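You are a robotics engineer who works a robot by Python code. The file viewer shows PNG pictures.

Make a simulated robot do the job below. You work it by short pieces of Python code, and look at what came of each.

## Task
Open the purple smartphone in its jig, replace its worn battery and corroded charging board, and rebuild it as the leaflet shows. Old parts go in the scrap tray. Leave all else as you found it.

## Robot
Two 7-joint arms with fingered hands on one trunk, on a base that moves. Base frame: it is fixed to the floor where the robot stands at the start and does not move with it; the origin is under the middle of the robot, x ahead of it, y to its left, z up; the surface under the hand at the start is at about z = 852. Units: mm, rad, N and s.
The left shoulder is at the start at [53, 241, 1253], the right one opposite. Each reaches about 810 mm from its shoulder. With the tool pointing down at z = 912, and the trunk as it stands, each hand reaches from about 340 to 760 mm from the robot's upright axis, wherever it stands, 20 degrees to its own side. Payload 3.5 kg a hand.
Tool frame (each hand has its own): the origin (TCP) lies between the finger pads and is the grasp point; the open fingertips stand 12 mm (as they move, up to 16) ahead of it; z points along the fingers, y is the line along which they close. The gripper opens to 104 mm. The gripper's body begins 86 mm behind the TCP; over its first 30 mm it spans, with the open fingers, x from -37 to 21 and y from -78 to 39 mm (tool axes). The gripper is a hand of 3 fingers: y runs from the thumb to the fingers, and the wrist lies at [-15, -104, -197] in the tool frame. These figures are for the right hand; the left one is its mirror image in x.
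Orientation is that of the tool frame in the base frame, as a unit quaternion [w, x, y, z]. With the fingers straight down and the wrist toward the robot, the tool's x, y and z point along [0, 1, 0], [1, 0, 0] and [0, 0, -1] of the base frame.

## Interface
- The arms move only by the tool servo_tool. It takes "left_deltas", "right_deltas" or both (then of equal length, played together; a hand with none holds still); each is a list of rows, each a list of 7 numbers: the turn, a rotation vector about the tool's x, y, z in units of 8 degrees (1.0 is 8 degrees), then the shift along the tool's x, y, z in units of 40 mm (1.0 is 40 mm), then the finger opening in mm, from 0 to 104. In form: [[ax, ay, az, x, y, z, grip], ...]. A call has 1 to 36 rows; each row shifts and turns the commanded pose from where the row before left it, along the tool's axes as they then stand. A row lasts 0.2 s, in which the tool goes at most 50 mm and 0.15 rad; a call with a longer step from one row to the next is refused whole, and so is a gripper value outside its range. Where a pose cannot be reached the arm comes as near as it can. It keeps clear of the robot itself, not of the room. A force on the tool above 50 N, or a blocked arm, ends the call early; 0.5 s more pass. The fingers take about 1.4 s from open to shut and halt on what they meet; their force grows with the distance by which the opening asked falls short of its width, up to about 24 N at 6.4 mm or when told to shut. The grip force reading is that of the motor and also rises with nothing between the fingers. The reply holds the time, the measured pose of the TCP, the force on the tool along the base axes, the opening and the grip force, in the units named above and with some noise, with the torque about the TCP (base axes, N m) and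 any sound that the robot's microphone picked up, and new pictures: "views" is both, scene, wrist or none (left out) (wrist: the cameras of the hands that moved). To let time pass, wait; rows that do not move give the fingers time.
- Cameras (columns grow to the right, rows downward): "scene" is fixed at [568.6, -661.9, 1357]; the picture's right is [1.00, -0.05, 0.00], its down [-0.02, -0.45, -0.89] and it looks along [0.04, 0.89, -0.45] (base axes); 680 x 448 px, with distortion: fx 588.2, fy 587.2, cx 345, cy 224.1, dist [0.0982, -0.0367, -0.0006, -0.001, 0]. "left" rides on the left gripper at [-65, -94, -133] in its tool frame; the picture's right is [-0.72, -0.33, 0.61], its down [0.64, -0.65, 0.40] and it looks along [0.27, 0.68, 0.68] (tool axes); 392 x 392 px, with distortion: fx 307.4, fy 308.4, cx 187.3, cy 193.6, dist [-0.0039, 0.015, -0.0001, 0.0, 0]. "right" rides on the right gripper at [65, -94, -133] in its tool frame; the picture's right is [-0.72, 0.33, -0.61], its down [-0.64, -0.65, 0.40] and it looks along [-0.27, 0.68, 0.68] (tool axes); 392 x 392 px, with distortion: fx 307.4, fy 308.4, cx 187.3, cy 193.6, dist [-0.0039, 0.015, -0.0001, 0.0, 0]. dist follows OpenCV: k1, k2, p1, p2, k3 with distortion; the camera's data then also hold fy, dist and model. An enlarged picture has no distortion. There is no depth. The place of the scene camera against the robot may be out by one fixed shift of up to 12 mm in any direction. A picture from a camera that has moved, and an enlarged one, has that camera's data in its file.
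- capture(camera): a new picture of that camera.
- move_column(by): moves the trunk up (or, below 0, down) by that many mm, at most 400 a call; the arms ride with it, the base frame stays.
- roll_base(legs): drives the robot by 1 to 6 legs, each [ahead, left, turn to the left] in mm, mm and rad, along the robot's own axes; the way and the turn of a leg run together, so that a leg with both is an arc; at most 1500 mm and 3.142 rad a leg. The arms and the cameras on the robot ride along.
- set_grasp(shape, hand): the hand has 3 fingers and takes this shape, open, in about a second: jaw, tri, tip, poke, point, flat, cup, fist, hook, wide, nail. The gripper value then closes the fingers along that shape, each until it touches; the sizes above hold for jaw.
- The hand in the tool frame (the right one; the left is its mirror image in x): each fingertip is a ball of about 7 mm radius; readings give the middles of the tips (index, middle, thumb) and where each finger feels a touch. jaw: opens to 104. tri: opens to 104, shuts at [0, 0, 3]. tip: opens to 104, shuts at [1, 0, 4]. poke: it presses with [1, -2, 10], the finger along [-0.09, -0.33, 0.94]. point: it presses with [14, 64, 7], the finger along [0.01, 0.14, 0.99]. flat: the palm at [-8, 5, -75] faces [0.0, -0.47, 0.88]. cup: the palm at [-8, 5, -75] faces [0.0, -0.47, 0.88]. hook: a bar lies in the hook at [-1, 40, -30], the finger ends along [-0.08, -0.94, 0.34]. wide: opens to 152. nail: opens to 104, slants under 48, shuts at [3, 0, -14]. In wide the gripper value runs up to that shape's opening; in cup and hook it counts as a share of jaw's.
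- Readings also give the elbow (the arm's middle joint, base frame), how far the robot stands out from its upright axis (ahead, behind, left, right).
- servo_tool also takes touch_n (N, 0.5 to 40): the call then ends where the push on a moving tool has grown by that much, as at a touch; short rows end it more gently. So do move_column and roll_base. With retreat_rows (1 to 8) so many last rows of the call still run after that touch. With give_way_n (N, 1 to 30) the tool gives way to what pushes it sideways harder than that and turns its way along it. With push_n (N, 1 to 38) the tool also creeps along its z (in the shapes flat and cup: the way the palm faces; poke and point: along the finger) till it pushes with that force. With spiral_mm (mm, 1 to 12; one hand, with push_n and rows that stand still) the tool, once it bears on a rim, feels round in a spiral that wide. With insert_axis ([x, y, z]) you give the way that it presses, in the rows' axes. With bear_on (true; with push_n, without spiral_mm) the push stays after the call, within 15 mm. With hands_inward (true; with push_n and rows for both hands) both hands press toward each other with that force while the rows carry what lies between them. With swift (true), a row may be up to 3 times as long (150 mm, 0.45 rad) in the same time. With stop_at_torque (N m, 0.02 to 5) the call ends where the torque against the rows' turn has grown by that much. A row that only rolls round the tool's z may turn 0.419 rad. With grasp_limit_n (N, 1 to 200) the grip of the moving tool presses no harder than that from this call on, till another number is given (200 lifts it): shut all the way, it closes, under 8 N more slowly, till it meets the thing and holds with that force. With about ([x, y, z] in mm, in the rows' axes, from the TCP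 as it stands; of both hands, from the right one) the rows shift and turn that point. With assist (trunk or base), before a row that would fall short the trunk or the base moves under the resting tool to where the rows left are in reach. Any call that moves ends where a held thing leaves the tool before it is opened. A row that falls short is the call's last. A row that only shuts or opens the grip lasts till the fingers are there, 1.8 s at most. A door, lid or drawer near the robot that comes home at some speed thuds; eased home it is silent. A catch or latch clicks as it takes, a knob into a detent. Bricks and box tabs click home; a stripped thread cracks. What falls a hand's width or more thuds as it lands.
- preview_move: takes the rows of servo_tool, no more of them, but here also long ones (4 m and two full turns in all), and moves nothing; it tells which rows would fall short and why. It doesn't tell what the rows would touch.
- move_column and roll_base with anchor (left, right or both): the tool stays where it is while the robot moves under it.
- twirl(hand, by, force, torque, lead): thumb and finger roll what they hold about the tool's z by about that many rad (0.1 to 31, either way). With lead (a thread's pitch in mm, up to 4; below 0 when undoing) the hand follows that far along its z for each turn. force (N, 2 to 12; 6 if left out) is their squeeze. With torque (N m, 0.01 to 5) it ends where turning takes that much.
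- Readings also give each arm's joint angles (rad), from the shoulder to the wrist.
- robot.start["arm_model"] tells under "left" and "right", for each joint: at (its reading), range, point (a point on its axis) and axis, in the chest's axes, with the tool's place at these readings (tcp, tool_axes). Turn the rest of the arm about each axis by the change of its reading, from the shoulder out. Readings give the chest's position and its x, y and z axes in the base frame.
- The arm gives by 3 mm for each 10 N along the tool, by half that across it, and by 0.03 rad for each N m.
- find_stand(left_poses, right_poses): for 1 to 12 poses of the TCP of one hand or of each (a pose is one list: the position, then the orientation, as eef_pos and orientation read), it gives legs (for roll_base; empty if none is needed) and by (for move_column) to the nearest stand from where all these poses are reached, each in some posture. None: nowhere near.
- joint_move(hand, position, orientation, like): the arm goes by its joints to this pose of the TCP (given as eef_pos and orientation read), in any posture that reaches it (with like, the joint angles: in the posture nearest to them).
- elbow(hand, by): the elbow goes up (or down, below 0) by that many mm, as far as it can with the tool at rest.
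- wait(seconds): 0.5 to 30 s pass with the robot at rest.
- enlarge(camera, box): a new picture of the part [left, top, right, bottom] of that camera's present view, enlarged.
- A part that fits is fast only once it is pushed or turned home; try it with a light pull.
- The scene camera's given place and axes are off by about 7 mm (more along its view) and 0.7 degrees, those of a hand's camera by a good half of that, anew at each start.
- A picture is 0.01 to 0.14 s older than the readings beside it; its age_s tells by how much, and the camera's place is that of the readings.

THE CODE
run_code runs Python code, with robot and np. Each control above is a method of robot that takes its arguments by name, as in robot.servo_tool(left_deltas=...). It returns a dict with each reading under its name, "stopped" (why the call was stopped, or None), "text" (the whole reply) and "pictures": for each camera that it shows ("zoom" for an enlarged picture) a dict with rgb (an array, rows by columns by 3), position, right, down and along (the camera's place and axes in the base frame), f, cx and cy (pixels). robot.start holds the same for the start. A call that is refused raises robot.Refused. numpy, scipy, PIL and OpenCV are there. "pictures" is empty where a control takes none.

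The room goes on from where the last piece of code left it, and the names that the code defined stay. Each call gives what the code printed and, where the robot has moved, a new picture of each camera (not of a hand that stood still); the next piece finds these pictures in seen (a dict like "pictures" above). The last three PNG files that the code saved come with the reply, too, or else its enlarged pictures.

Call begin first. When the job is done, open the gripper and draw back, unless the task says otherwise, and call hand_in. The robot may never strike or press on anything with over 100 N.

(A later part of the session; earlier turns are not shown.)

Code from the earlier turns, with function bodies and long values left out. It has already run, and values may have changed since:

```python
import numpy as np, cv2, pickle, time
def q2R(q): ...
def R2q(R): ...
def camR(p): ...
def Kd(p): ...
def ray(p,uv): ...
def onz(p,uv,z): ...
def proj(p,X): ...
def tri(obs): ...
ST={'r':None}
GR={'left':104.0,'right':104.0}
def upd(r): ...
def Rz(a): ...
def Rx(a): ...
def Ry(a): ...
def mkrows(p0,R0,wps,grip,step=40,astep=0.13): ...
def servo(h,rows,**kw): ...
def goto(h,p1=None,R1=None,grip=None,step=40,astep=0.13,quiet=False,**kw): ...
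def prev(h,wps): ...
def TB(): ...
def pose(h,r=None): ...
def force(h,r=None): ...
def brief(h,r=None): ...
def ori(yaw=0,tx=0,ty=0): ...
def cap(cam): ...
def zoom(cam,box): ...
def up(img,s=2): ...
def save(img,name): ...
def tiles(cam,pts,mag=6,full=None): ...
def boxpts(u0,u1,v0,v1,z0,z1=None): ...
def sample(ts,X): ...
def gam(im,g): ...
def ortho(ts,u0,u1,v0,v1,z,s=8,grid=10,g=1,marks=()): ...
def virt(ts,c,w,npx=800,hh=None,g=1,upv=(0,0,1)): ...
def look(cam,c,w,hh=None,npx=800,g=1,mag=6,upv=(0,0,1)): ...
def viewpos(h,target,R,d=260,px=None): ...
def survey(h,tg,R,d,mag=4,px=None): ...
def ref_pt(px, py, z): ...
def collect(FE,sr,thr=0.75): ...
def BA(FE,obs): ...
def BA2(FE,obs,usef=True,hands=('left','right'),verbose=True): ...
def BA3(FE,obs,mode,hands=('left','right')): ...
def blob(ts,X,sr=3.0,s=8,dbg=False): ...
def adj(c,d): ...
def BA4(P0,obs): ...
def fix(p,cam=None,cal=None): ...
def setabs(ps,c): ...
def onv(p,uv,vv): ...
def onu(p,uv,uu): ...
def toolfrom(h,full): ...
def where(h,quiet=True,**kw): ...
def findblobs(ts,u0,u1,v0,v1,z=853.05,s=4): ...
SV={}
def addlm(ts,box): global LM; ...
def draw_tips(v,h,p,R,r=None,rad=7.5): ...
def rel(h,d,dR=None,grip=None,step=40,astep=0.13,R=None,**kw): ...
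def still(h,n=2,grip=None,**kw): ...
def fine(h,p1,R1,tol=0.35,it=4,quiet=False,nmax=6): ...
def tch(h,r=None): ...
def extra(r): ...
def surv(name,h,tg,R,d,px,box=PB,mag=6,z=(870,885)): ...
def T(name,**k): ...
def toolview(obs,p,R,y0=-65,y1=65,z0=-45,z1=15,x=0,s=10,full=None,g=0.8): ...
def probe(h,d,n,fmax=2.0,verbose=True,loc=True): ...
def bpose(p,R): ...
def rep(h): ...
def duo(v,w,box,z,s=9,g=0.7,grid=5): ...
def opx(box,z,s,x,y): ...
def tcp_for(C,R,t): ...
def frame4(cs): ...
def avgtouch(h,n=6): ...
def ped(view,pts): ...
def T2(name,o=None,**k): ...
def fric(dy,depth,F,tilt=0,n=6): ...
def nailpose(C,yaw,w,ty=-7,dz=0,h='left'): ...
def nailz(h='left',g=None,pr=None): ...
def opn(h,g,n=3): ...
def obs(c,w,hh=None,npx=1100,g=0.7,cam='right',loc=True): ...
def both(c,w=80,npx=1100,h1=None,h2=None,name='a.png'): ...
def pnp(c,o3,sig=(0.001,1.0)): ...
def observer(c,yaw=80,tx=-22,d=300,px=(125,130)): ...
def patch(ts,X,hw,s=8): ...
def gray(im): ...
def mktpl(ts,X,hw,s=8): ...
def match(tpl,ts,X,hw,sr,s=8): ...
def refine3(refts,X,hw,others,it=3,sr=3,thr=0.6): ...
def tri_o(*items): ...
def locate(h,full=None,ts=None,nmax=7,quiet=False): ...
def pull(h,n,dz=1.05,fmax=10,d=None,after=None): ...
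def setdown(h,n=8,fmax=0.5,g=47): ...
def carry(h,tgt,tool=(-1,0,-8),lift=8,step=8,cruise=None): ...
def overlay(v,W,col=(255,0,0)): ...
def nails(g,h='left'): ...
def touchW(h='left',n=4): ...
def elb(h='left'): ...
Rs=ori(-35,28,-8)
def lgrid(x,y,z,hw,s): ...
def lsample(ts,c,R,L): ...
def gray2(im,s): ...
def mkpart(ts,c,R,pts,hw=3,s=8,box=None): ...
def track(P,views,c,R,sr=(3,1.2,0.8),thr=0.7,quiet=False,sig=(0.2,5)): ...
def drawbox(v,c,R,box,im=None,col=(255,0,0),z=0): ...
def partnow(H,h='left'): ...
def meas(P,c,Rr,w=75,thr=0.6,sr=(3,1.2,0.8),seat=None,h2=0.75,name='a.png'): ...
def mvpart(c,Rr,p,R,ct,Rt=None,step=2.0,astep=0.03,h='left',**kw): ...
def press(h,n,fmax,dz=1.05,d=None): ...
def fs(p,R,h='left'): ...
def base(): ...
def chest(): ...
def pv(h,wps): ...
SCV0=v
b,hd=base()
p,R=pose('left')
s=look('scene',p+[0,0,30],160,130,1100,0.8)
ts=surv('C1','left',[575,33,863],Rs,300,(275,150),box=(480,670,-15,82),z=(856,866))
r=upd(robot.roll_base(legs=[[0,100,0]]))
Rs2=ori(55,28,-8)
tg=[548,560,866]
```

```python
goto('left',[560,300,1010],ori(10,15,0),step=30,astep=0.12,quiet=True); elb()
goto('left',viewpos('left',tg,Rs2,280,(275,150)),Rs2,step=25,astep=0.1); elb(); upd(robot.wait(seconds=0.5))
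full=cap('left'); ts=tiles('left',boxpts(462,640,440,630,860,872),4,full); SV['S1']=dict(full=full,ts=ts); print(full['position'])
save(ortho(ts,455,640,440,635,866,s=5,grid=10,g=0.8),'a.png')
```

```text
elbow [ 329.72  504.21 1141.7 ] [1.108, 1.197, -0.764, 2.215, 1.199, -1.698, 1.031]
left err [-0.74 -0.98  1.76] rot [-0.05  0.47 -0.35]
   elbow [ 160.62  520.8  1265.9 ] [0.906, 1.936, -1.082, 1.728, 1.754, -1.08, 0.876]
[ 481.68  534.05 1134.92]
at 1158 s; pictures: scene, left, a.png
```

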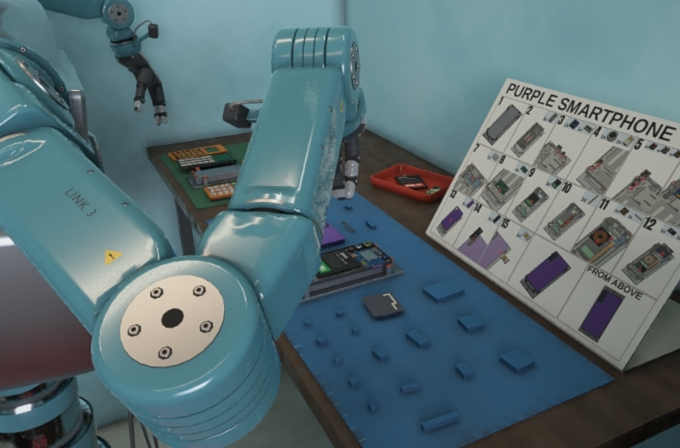

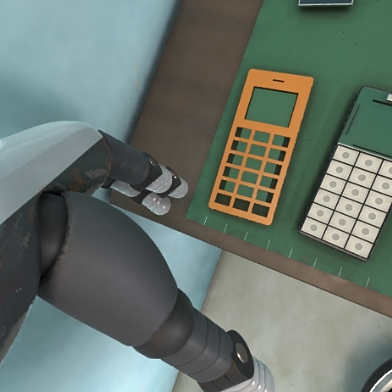

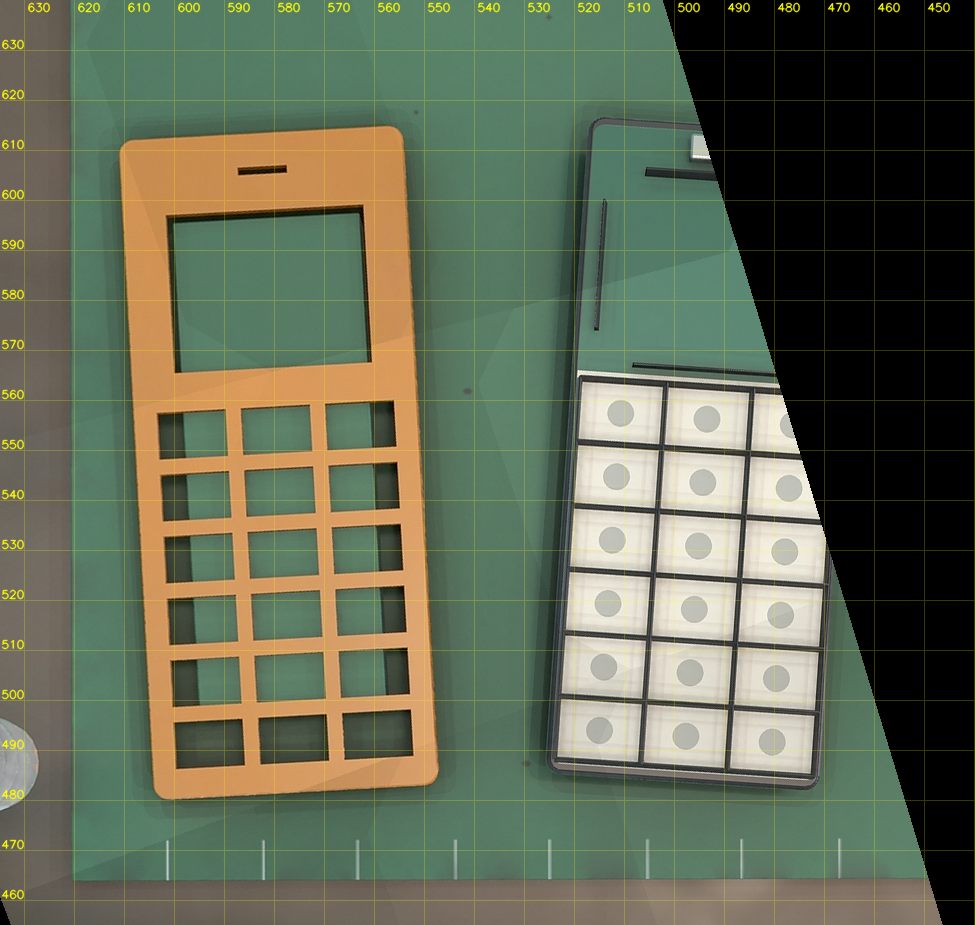

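```python
goto('left',[560,300,1010],ori(0,10,0),step=30,astep=0.12,quiet=True); elb()
Rc=ori(-89.5); pc=np.array([577,33.3,867.3])
goto('left',pc+[0,0,60],Rc,step=30,astep=0.12,quiet=True); elb(); opn('left',94)
goto('left',pc+[0,0,14],Rc,step=15,quiet=True); fine('left',pc+[0,0,4],Rc,it=2,tol=0.6)
p,f=probe('left',[0,0,-2],2,0.8)
r=still('left',4,grip=70,grasp_limit_n=16); touchW(n=2)
s=look('scene',[575,33,870],240,130,1100,0.8); save(s['rgb'],'a.png')
```

```text
elbow [ 306.4   510.15 1149.8 ] [1.026, 1.269, -0.73, 2.271, 1.175, -1.539, 0.88]
   elbow [ 438.7   364.22 1058.  ] [1.103, 0.543, -1.035, 1.829, 1.403, -1.281, -0.48]
 fine left n 6 e [-0.56 -0.53 -9.45] er [ 0.05 -0.58  0.29]
 fine left n 6 e [ 1.61 -0.47 -0.08] er [-0.07  0.43 -0.16]
 fine left n 6 e [-0.05  0.82 -0.12] er [ 0.13 -0.14 -0.15]
   0 [576.93  34.46 870.83] F [ 0.23  0.14 -0.03] gap 96.1 None
   1 [577.23  32.79 867.94] F [-0.07  0.15  0.19] gap 96.1 None
   idx [-6.45 38.95  6.8 ] mid [10.95 39.    7.15] th [  0.   -40.05   6.85] F [0.16 1.07 2.37] gap,gf [73.5   5.05] tips [ -6.2  44.4   3.6   0.1 -43.5   3.7]
   tcp [577.08  33.26 868.71] touch world [array([571.1,  -5.8, 862. ]), array([588.5,  -5.6, 861.6]), array([576.5,  73.3, 861.8])]
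at 1173 s; pictures: scene, left, a.png
```

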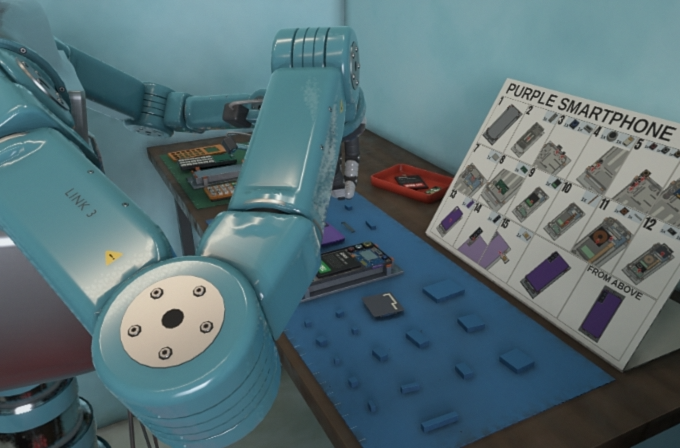

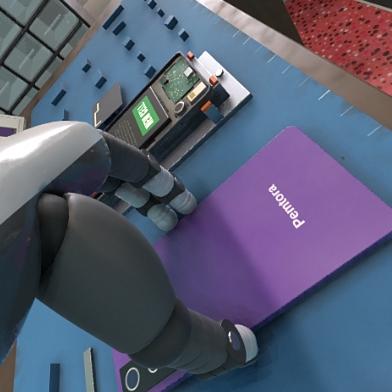

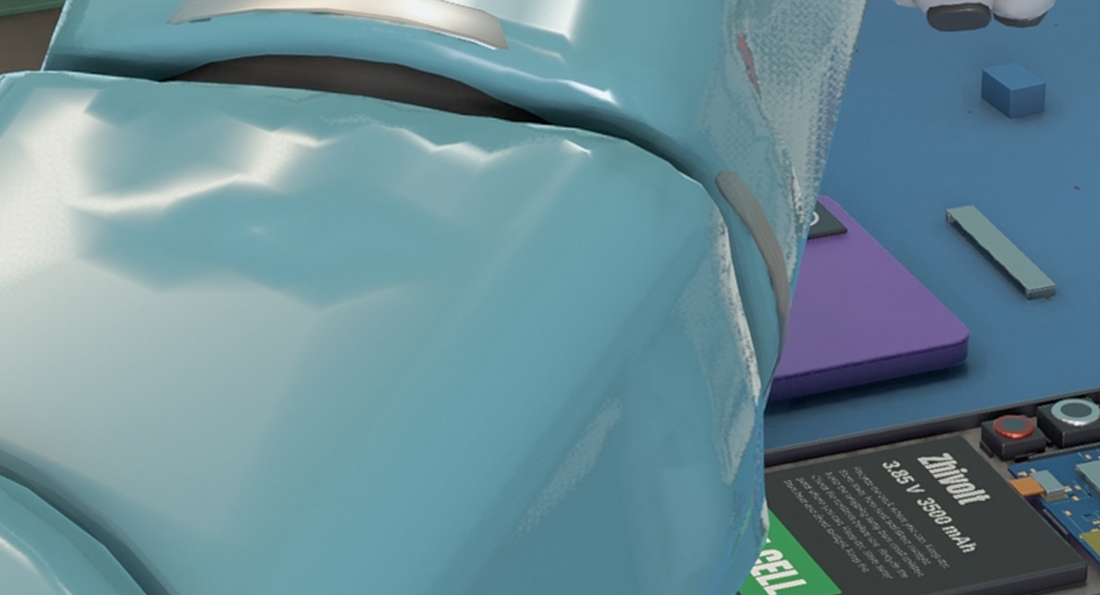

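```python
opn('left',90); rel('left',[0,0,-2.2]); still('left',2); print(where('left')[0])
r=still('left',4,grip=62,grasp_limit_n=16); touchW(n=2)
r=rel('left',[0,0,10],step=3); touchW(n=2)
b,hd=base(); print(pv('right',[(b+[300,-480,950],ori(0))]))
goto('right',b+[300,-480,950],ori(0),step=30,astep=0.12,quiet=True); extra(ST['r']); elb('right')
s=look('scene',[575,33,870],240,130,1100,0.8); save(s['rgb'],'a.png')
```

```text
[577.2   33.33 865.41]
   idx [-5.4 39.8  3.8] mid [11.2 40.3  3.8] th [ -0.3  -40.15   7.1 ] F [-0.61 -0.55  4.49] gap,gf [73.3   5.25] tips [ -6.1  44.7   3.2  -0.4 -42.8   2.5]
   tcp [577.61  32.81 867.7 ] touch world [array([572.6,  -7. , 863.8]), array([589.2,  -7.4, 863.8]), array([576.9,  73. , 860.7])]
STOPPED: stopped in row 4 (left hand): the held thing left the tool; the commanded pose is now the measured one
   idx None mid None th None F [-0.31 -0.19 -0.06] gap,gf [61.2  0. ] tips [ -6.3  37.6   3.8   0.1 -37.9   3. ]
   tcp [577.66  32.49 874.3 ] touch world [None, None, None]
every row is in reach
   elbow [  98.52 -462.13 1011.3 ] [-0.469, 0.693, 1.005, 2.293, 1.159, -1.478, -0.066]
at 1183 s; pictures: scene, right, left, a.png
```

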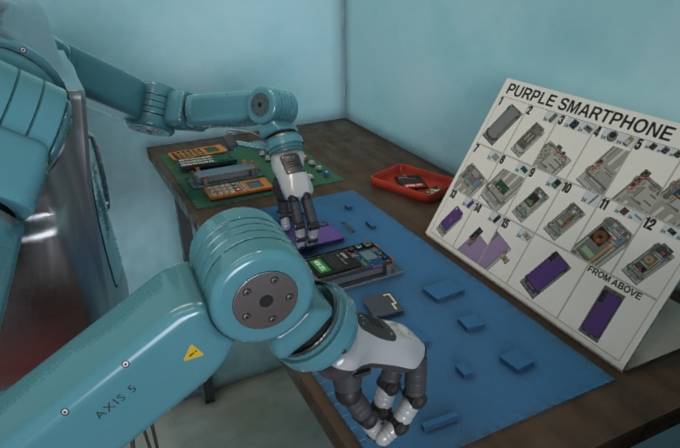

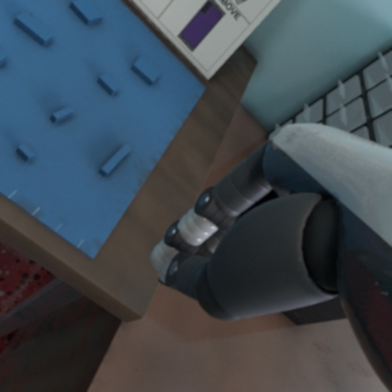

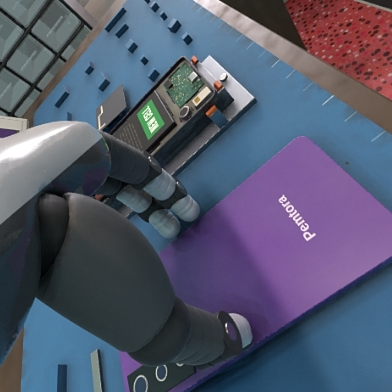

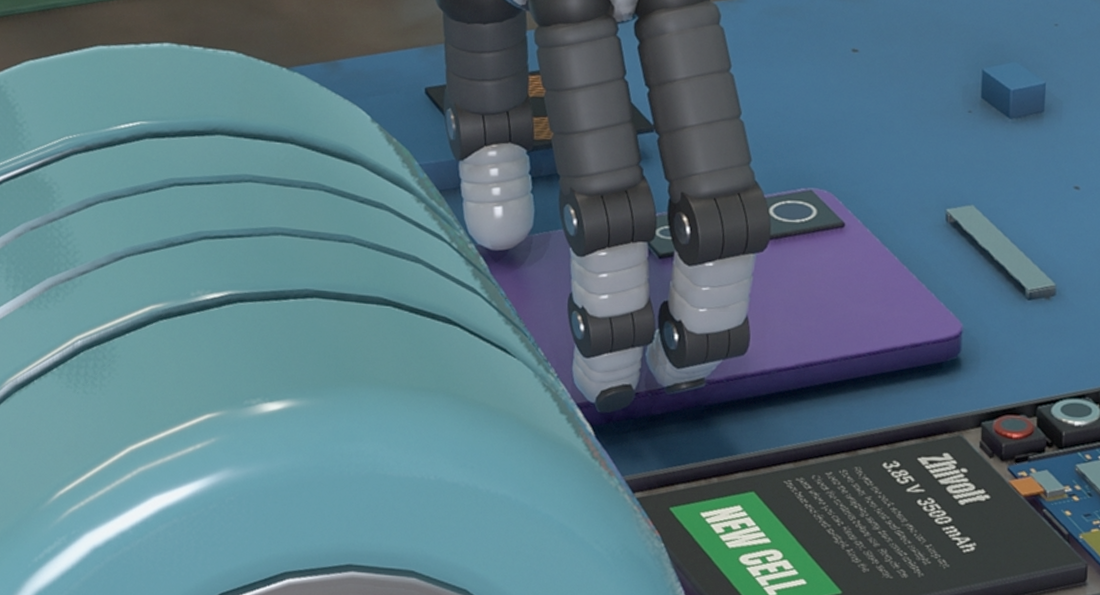

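```python
cC=np.array([576.2,33.3,863.5]); RC=Rz(0.5)
pts=[(-51.2,y,0) for y in np.arange(-12,13,3.)]+[(x,y,1.35) for (x,y) in [(70,26.6),(73,22.6),(73,30.5),(67,22.6),(67,30.5),(53.5,26.6),(56,24),(51,29),(39.6,26.6),(34,18),(34,35),(78,18),(78,35)]]
PC=mkpart(SV['C1']['ts'],cC,RC,pts,4,box=(-83.4,83.4,-39.5,39.5))
rel('left',[0,0,15],step=8); opn('left',96)
x=obs(cC+[-30,0,0],140,110,cam='left'); s=look('scene',cC,200,100,1100,0.8)
c,Rr,n=track(PC,[x['ts']],cC,RC,sr=(6,1.5,0.8),sig=(0.02,3))
save(np.vstack([drawbox(x,c,Rr,PC['box']),s['rgb']]),'a.png')
```

```text
part with 22 of 22 patches
track n [14] c [576.53  38.89 863.28] rot [ 0.39  0.34 -0.26] res 0.017 sd [0.19 0.12 0.05] [0.02 0.05 0.1 ]
at 1185 s; pictures: scene, left, a.png
```

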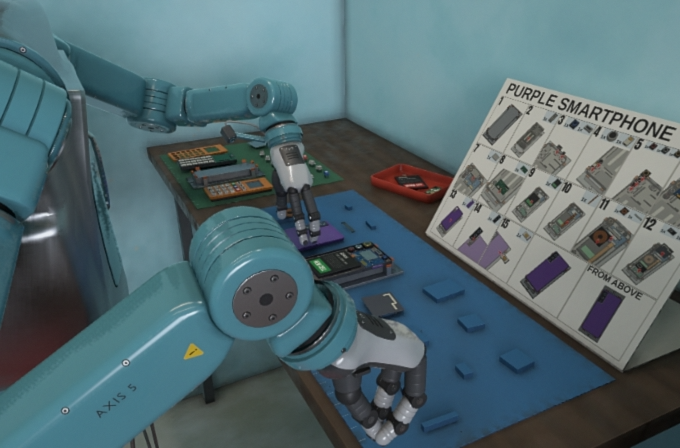

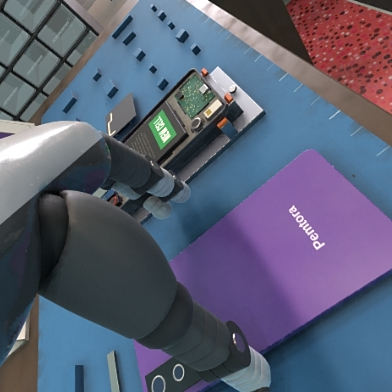

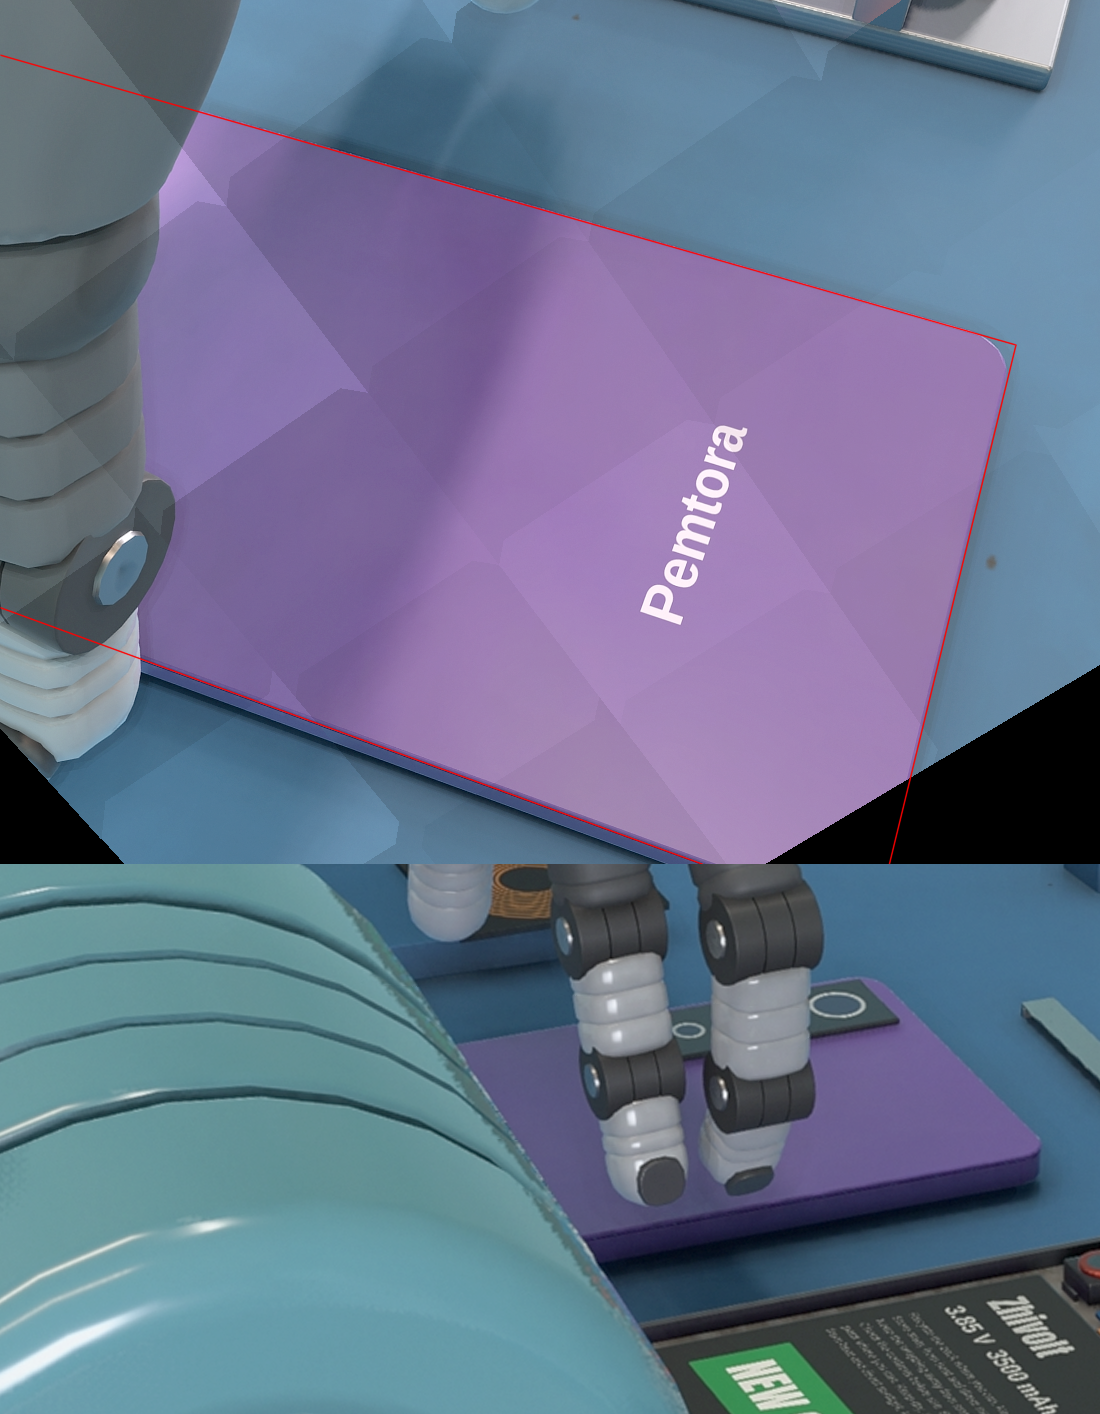

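```python
cC,RC=c,Rr
Rc=ori(-90.2,0.5); pc=np.array([577.3,38.9,864.0])
goto('left',pc+[0,0,14],Rc,step=15,quiet=True); opn('left',86); fine('left',pc+[0,0,3],Rc,it=2,tol=0.6)
p,f=probe('left',[0,0,-1.1],5,0.7); print(ST['r']['left_fingertips'])
r=still('left',5,grip=62,grasp_limit_n=6); touchW(n=2)
x=obs(cC,110,90,cam='left'); s=look('scene',cC,140,70,1100,0.8)
save(np.vstack([x['rgb'],s['rgb']]),'a.png')
```

```text
fine left n 6 e [  1.06  -0.85 -11.42] er [ 0.03  0.19 -0.33]
 fine left n 6 e [ 0.98 -0.92  0.95] er [0.07 0.04 0.2 ]
 fine left n 6 e [-1.    0.97 -0.47] er [-0.19 -0.41  0.18]
   0 [578.24  38.44 867.09] F [0.3  0.04 0.07] gap 85.8 None
   1 [578.15  37.62 865.77] F [ 0.62 -0.09  0.42] gap 85.8 None
   2 [578.21  37.69 864.99] F [ 0.46 -0.33  0.46] gap 85.8 None
   3 [578.39  37.5  864.37] F [ 0.68 -0.01  1.63] gap 85.8 [None, [9.4, 51.3, 11.9], None]
[[-6.1, 49.9, 4.0], [11.4, 50.4, 3.7], [0.1, -51.0, 3.7]]
   idx [-5.75 39.9   4.05] mid [10.   42.95  8.15] th [  0.2  -39.4    3.85] F [-0.03 -0.01  2.54] gap,gf [75.4   5.85] tips [ -5.6  45.3   3.7  -0.5 -45.1   3.6]
   tcp [578.    38.37 864.47] touch world [array([572. ,  -1.5, 860.1]), array([587.7,  -4.6, 855.9]), array([578.4,  77.8, 861. ])]
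at 1197 s; pictures: scene, left, a.png
```

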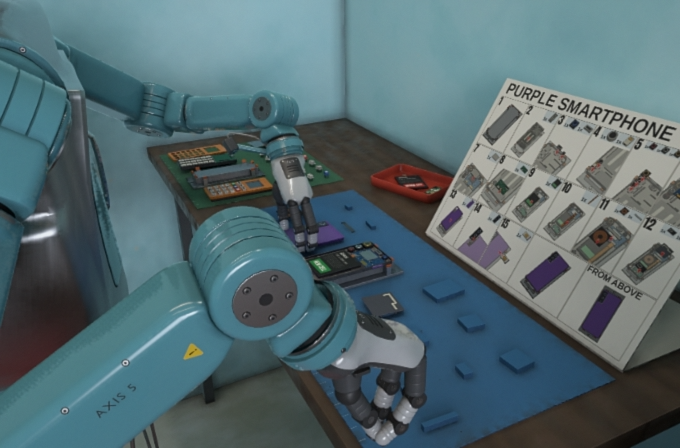

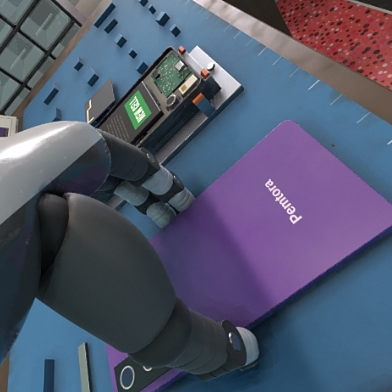

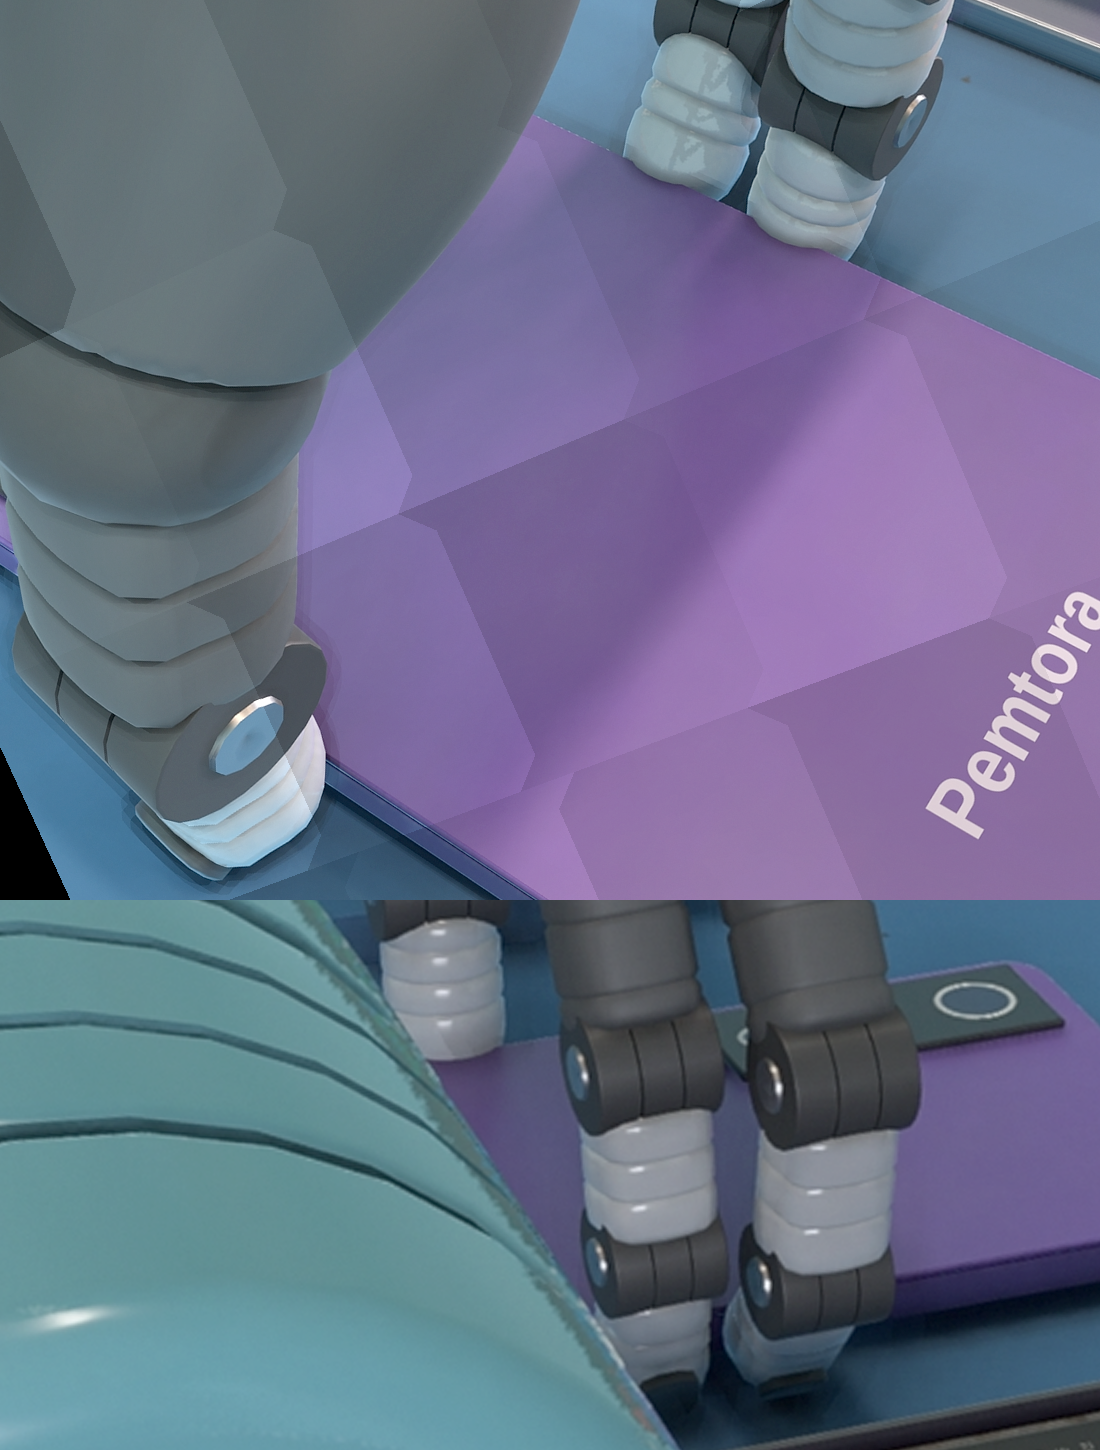

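```python
rel('left',[0,0,1.1]); r=still('left',3,grasp_limit_n=12); touchW(n=2)
r=rel('left',[0,0,8],step=2); touchW(n=2); st=r['stopped']
if not st:
    r=rel('left',[0,0,17],step=4); st=r['stopped']; rep('left')
if not st:
    r=rel('left',[0,190,0],step=8); st=r['stopped']; rep('left'); elb()
p,R=pose('left')
full=cap('left'); ts=tiles('left',boxpts(430,660,170,300,852,885),3,full)
save(ortho(ts,425,660,150,320,852,s=4,grid=10,g=0.8),'a.png')
s=look('scene',[540,228,870],260,140,1100,0.8); save(s['rgb'],'b.png')
```

```text
idx [-6.15 39.45  4.95] mid [11.75 39.7   4.1 ] th [  0.2 -39.7   7. ] F [-0.5  -0.65  4.37] gap,gf [74.7 12.2] tips [ -5.9  43.9   4.6   0.4 -43.7   3.1]
   tcp [578.02  38.06 867.03] touch world [array([571.5,  -1.3, 861.6]), array([589.4,  -1.7, 862.4]), array([578.5,  77.8, 860.6])]
   idx [-5.8  36.5   4.85] mid [11.35 36.5   3.55] th [  5.15 -41.95  11.45] F [-0.1  -0.12  0.03] gap,gf [69.  11.9] tips [ -6.1  40.9   5.1   0.6 -38.2   3.1]
   tcp [577.84  38.34 872.82] touch world [array([571.7,   1.9, 867.6]), array([588.9,   1.8, 868.8]), array([583.3,  80.4, 861.8])]
   left p [579.78  38.58 890.1 ] F [ 0.37  0.82 -0.1 ] gap 68.6 gf 11.7 [[-6.0, 37.1, 5.1], [11.1, 36.1, 4.2], [3.2, -41.8, 11.5]]
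   left p [580.45 228.5  888.8 ] F [-0.22 -0.01 -0.7 ] gap 68.6 gf 12.4 [[-5.5, 37.1, 5.1], [10.4, 37.6, 4.5], [4.1, -41.4, 10.7]]
   elbow [ 354.76  465.43 1076.8 ] [0.901, 0.976, -0.853, 1.751, 1.698, -1.302, -1.023]
at 1208 s; pictures: scene, left, a.png, b.png
```

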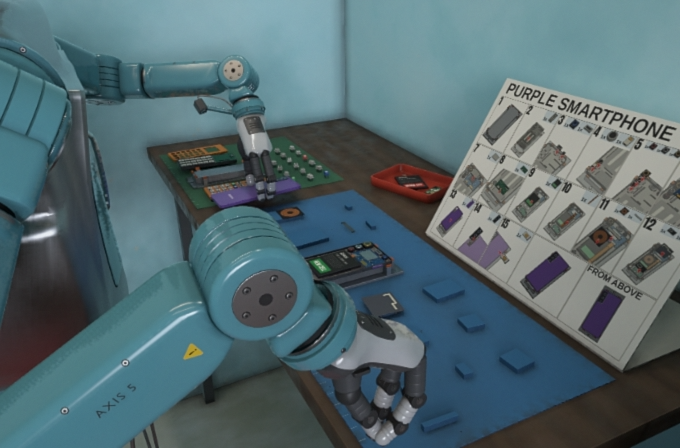

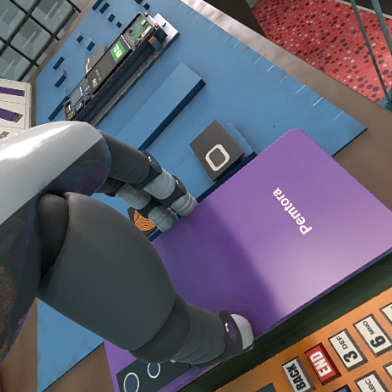

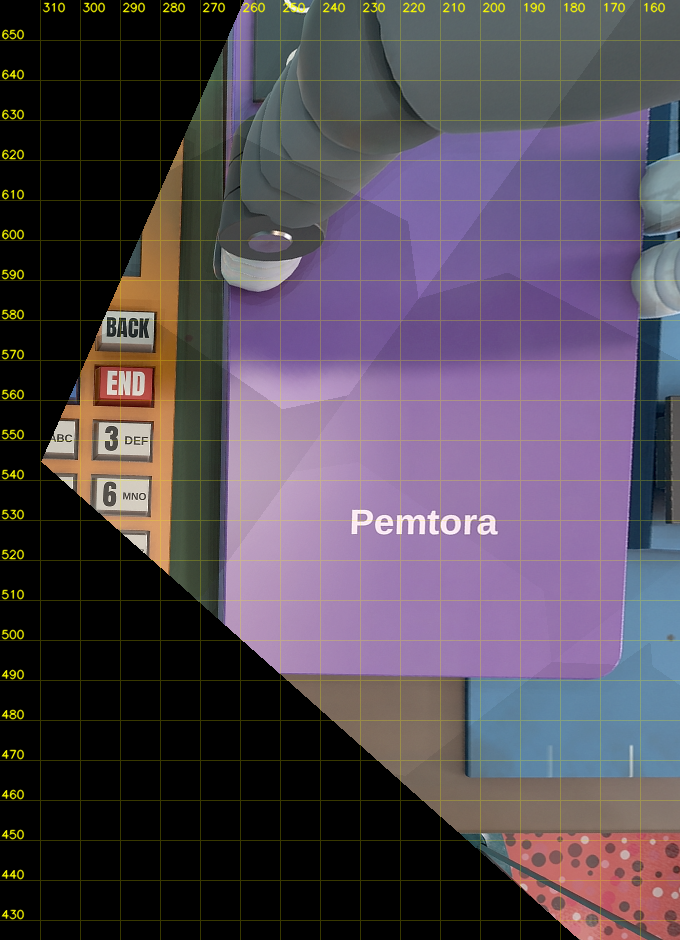

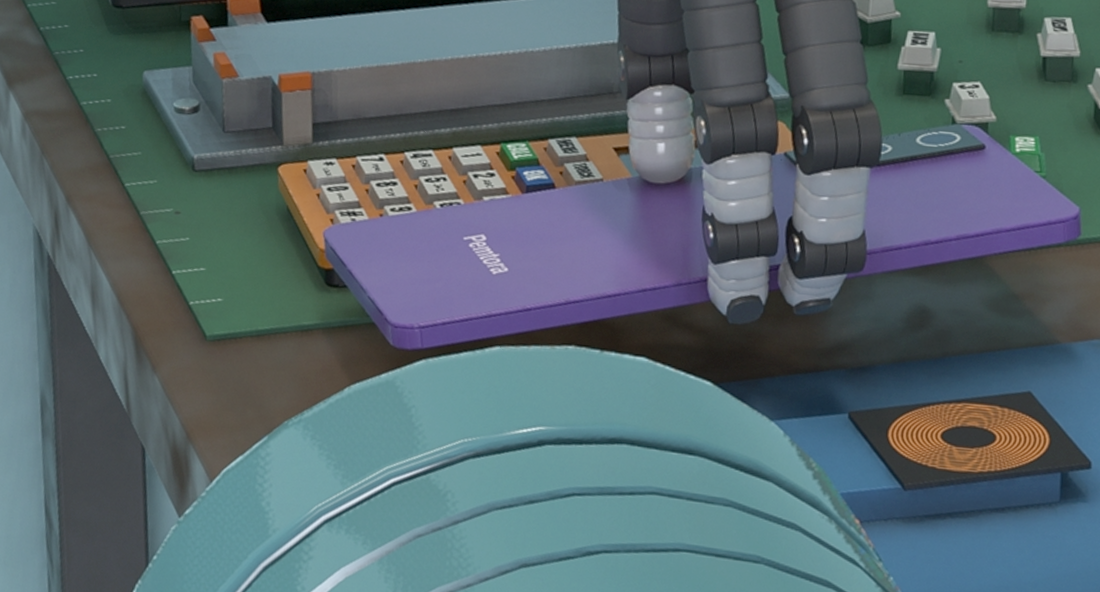

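```python
r=rel('left',[0,0,-16],step=3,touch_n=1.5); rep('left'); st=r['stopped']
r=rel('left',[-77,0,0],step=5); rep('left'); 
p,f=probe('left',[0,0,-1.5],7,0.6,loc=False)
s=look('scene',[500,228,860],260,140,1100,0.8); save(s['rgb'],'b.png')
```

```text
left p [580.33 229.21 872.4 ] F [0.17 1.35 0.1 ] gap 68.5 gf 11.6 [[-4.8, 36.7, 4.8], [10.6, 35.3, 4.5], [3.0, -41.9, 10.5]]
   left p [502.97 227.56 872.9 ] F [-0.86  0.28  0.3 ] gap 68.5 gf 11.7 [[-5.4, 37.7, 5.4], [10.8, 36.4, 5.1], [4.9, -41.3, 10.8]]
   0 [503.63 227.81 871.3 ] F [0.21 0.32 0.08] gap 68.5 [[-5.1, 37.2, 5.0], [10.4, 36.4, 5.8], [5.0, -42.1, 11.5]]
   1 [503.51 227.54 870.6 ] F [ 0.12 -0.07  0.03] gap 68.5 [[-5.2, 37.5, 5.4], [11.5, 37.8, 4.8], [4.9, -41.9, 10.9]]
   2 [504.91 227.24 868.6 ] F [0.23 0.12 0.63] gap 68.5 [[-4.9, 36.6, 4.1], [10.3, 37.2, 5.5], [5.6, -42.7, 11.5]]
at 1217 s; pictures: scene, left, b.png
```

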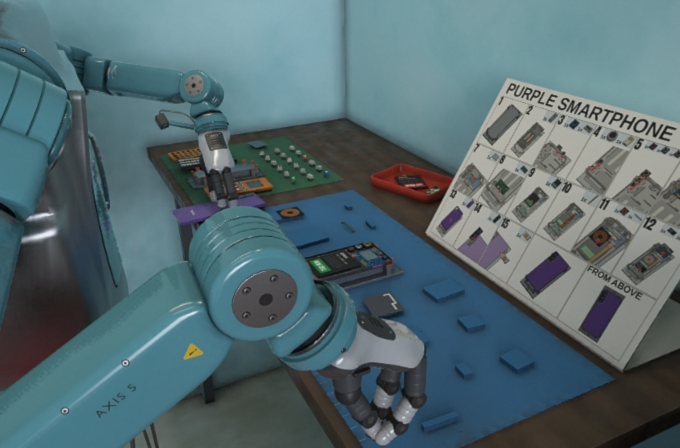

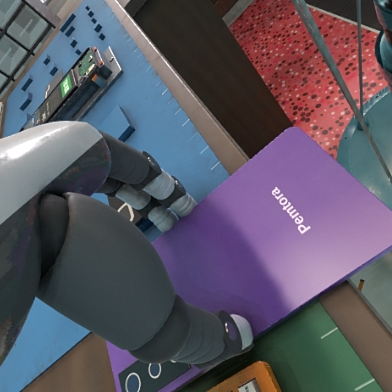

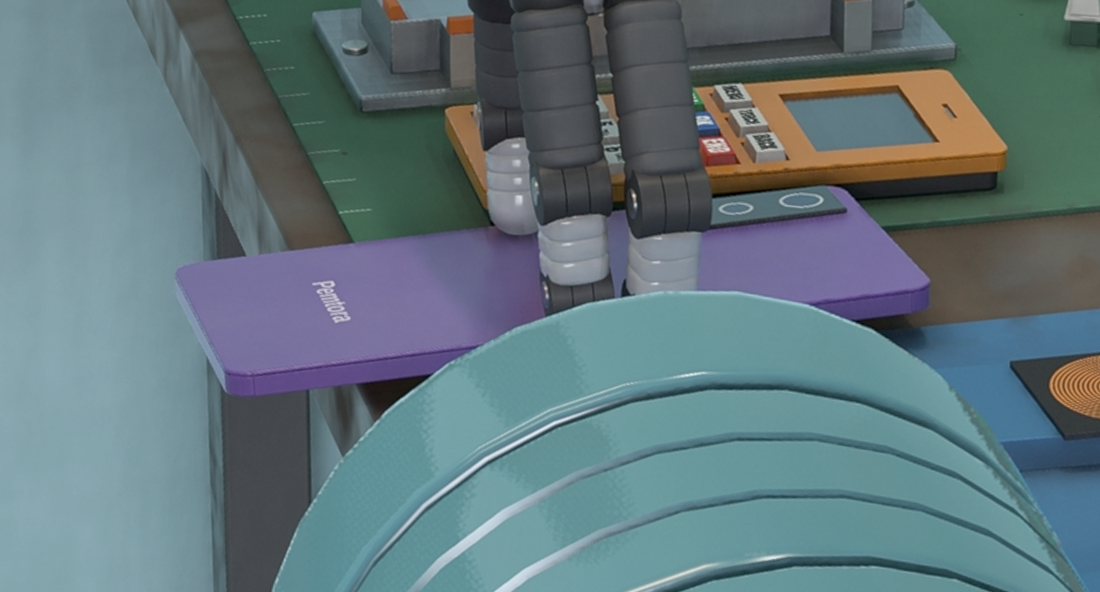

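```python
r=still('left',3,grasp_limit_n=4); rep('left')
r=opn('left',81); rep('left')
r=rel('left',[0,0,10],step=2); rep('left'); rel('left',[0,0,60],step=15)
full=cap('left'); ts=tiles('left',boxpts(405,600,175,290,852,862),4,full)
c,Rr,n=track(PC,[ts],[502,228,859],Rz(-1),sr=(8,2,0.8),sig=(0.02,3)); cC,RC=c,Rr
save(ortho(ts,400,600,160,300,859,s=4,grid=10,g=0.8),'a.png')
s=look('scene',[500,228,860],260,140,1100,0.8); save(s['rgb'],'b.png')
```

```text
left p [505.04 227.29 868.6 ] F [-0.25 -0.21  0.05] gap 68.3 gf 4.7 [[-6.0, 35.8, 5.0], [10.7, 36.3, 4.1], [3.0, -42.1, 11.1]]
   left p [505.  227.2 868.6] F [ 0.03 -0.17  0.2 ] gap 79.9 gf 0.0 [None, None, [-0.7, -56.7, 5.7]]
   left p [503.34 228.38 879.1 ] F [-0.16 -0.59  0.3 ] gap 81.7 gf 0.1 None
track n [10] c [501.24 233.38 860.78] rot [0.24 0.24 0.06] res 0.005 sd [0.39 0.3  0.08] [0.02 0.1  0.2 ]
at 1222 s; pictures: scene, left, a.png, b.png
```

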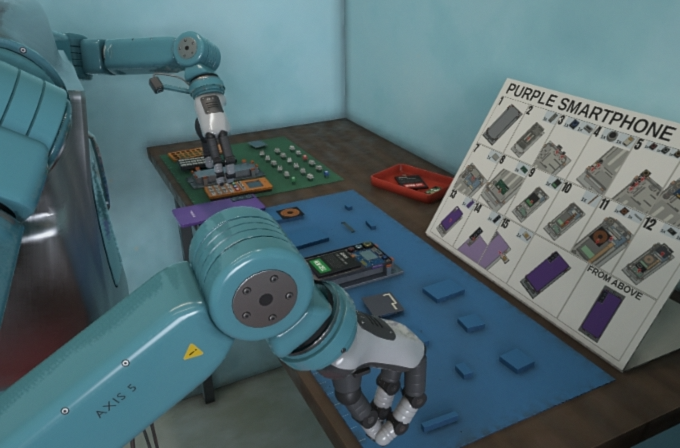

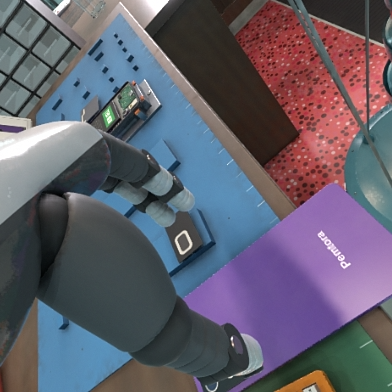

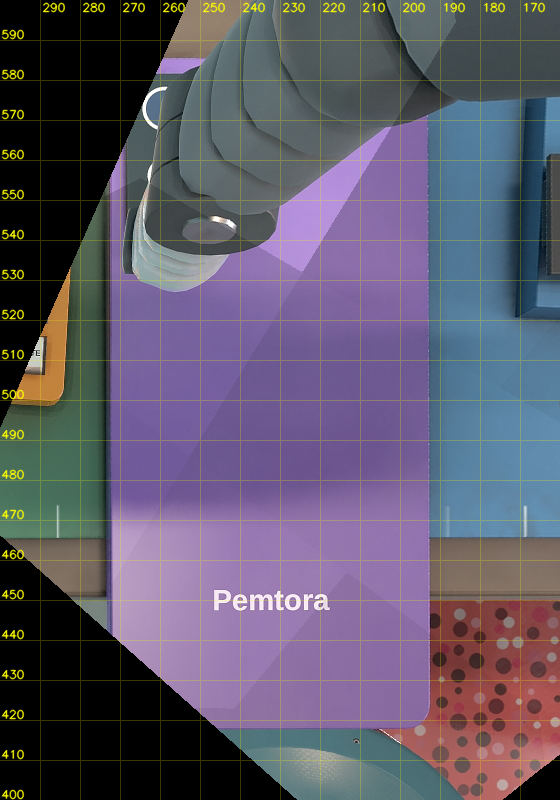

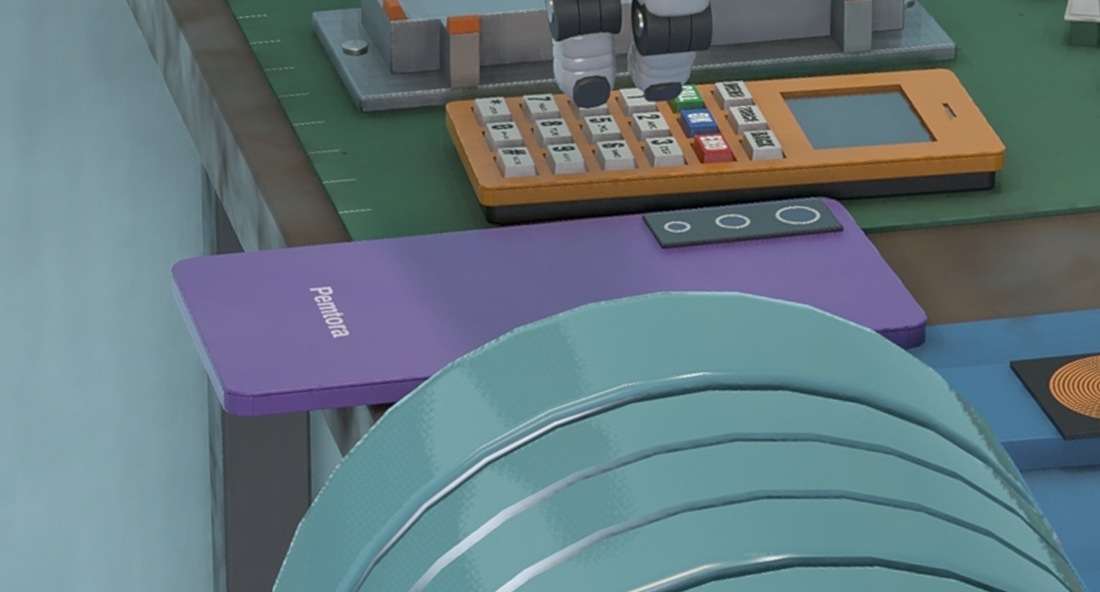

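```python
cS=np.array([547.5,579.0,864.0]); RS=Rz(3.0)
pts=[(x,y,0) for x in (-59,-48,-35.5,-23,-11,1.5,13) for y in (-23.5,-8.4,8.4,23.5)]+[(19,-19.5,0),(19,19.5,0),(50.5,-19.5,0),(50.5,19.5,0),(58.7,-4,0),(58.7,4,0)]
PS=mkpart(SV['S1']['ts'],cS,RS,pts,3.5,box=(-66,66,-28.5,28.5))
Rp=ori(93); pp=np.array([547.5,579,866.])
print(pv('left',[([560,330,980],ori(-10)),([560,500,960],ori(70)),(pp+[0,0,40],Rp),(pp,Rp)]))
for wp in [([560,330,980],ori(-10)),([560,500,960],ori(70)),(pp+[0,0,40],Rp)]:
    r=goto('left',*wp,step=25,astep=0.1,quiet=True); extra(r); e=elb()
    if r['stopped'] or e[1]>600: break
opn('left',66)
x=obs(cS,150,120,cam='left',loc=False)
c,Rr,n=track(PS,[SV['S1']['ts'],x['ts']],cS,RS,sr=(4,1.5,0.8),thr=0.6,sig=(0.02,5))
s=look('scene',cS,200,100,1100,0.8)
save(np.vstack([drawbox(x,c,Rr,PS['box']),drawbox(s,c,Rr,PS['box'])]),'a.png')
```

```text
part with 33 of 34 patches
every row is in reach
   elbow [ 236.4   531.07 1195.9 ] [0.749, 1.578, -0.703, 2.32, 1.108, -0.979, 0.719]
   elbow [ 255.22  530.46 1170.8 ] [0.74, 1.459, -0.684, 2.044, 0.82, -1.669, 1.744]
   elbow [ 266.57  524.99 1152.  ] [0.773, 1.414, -0.827, 1.73, 0.812, -1.641, 1.929]
track n [17, 13] c [547.83 579.64 857.36] rot [1.24 3.99 3.14] res 0.394 sd [0.21 0.23 0.06] [0.02 0.04 0.1 ]
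at 1232 s; pictures: scene, left, a.png
```

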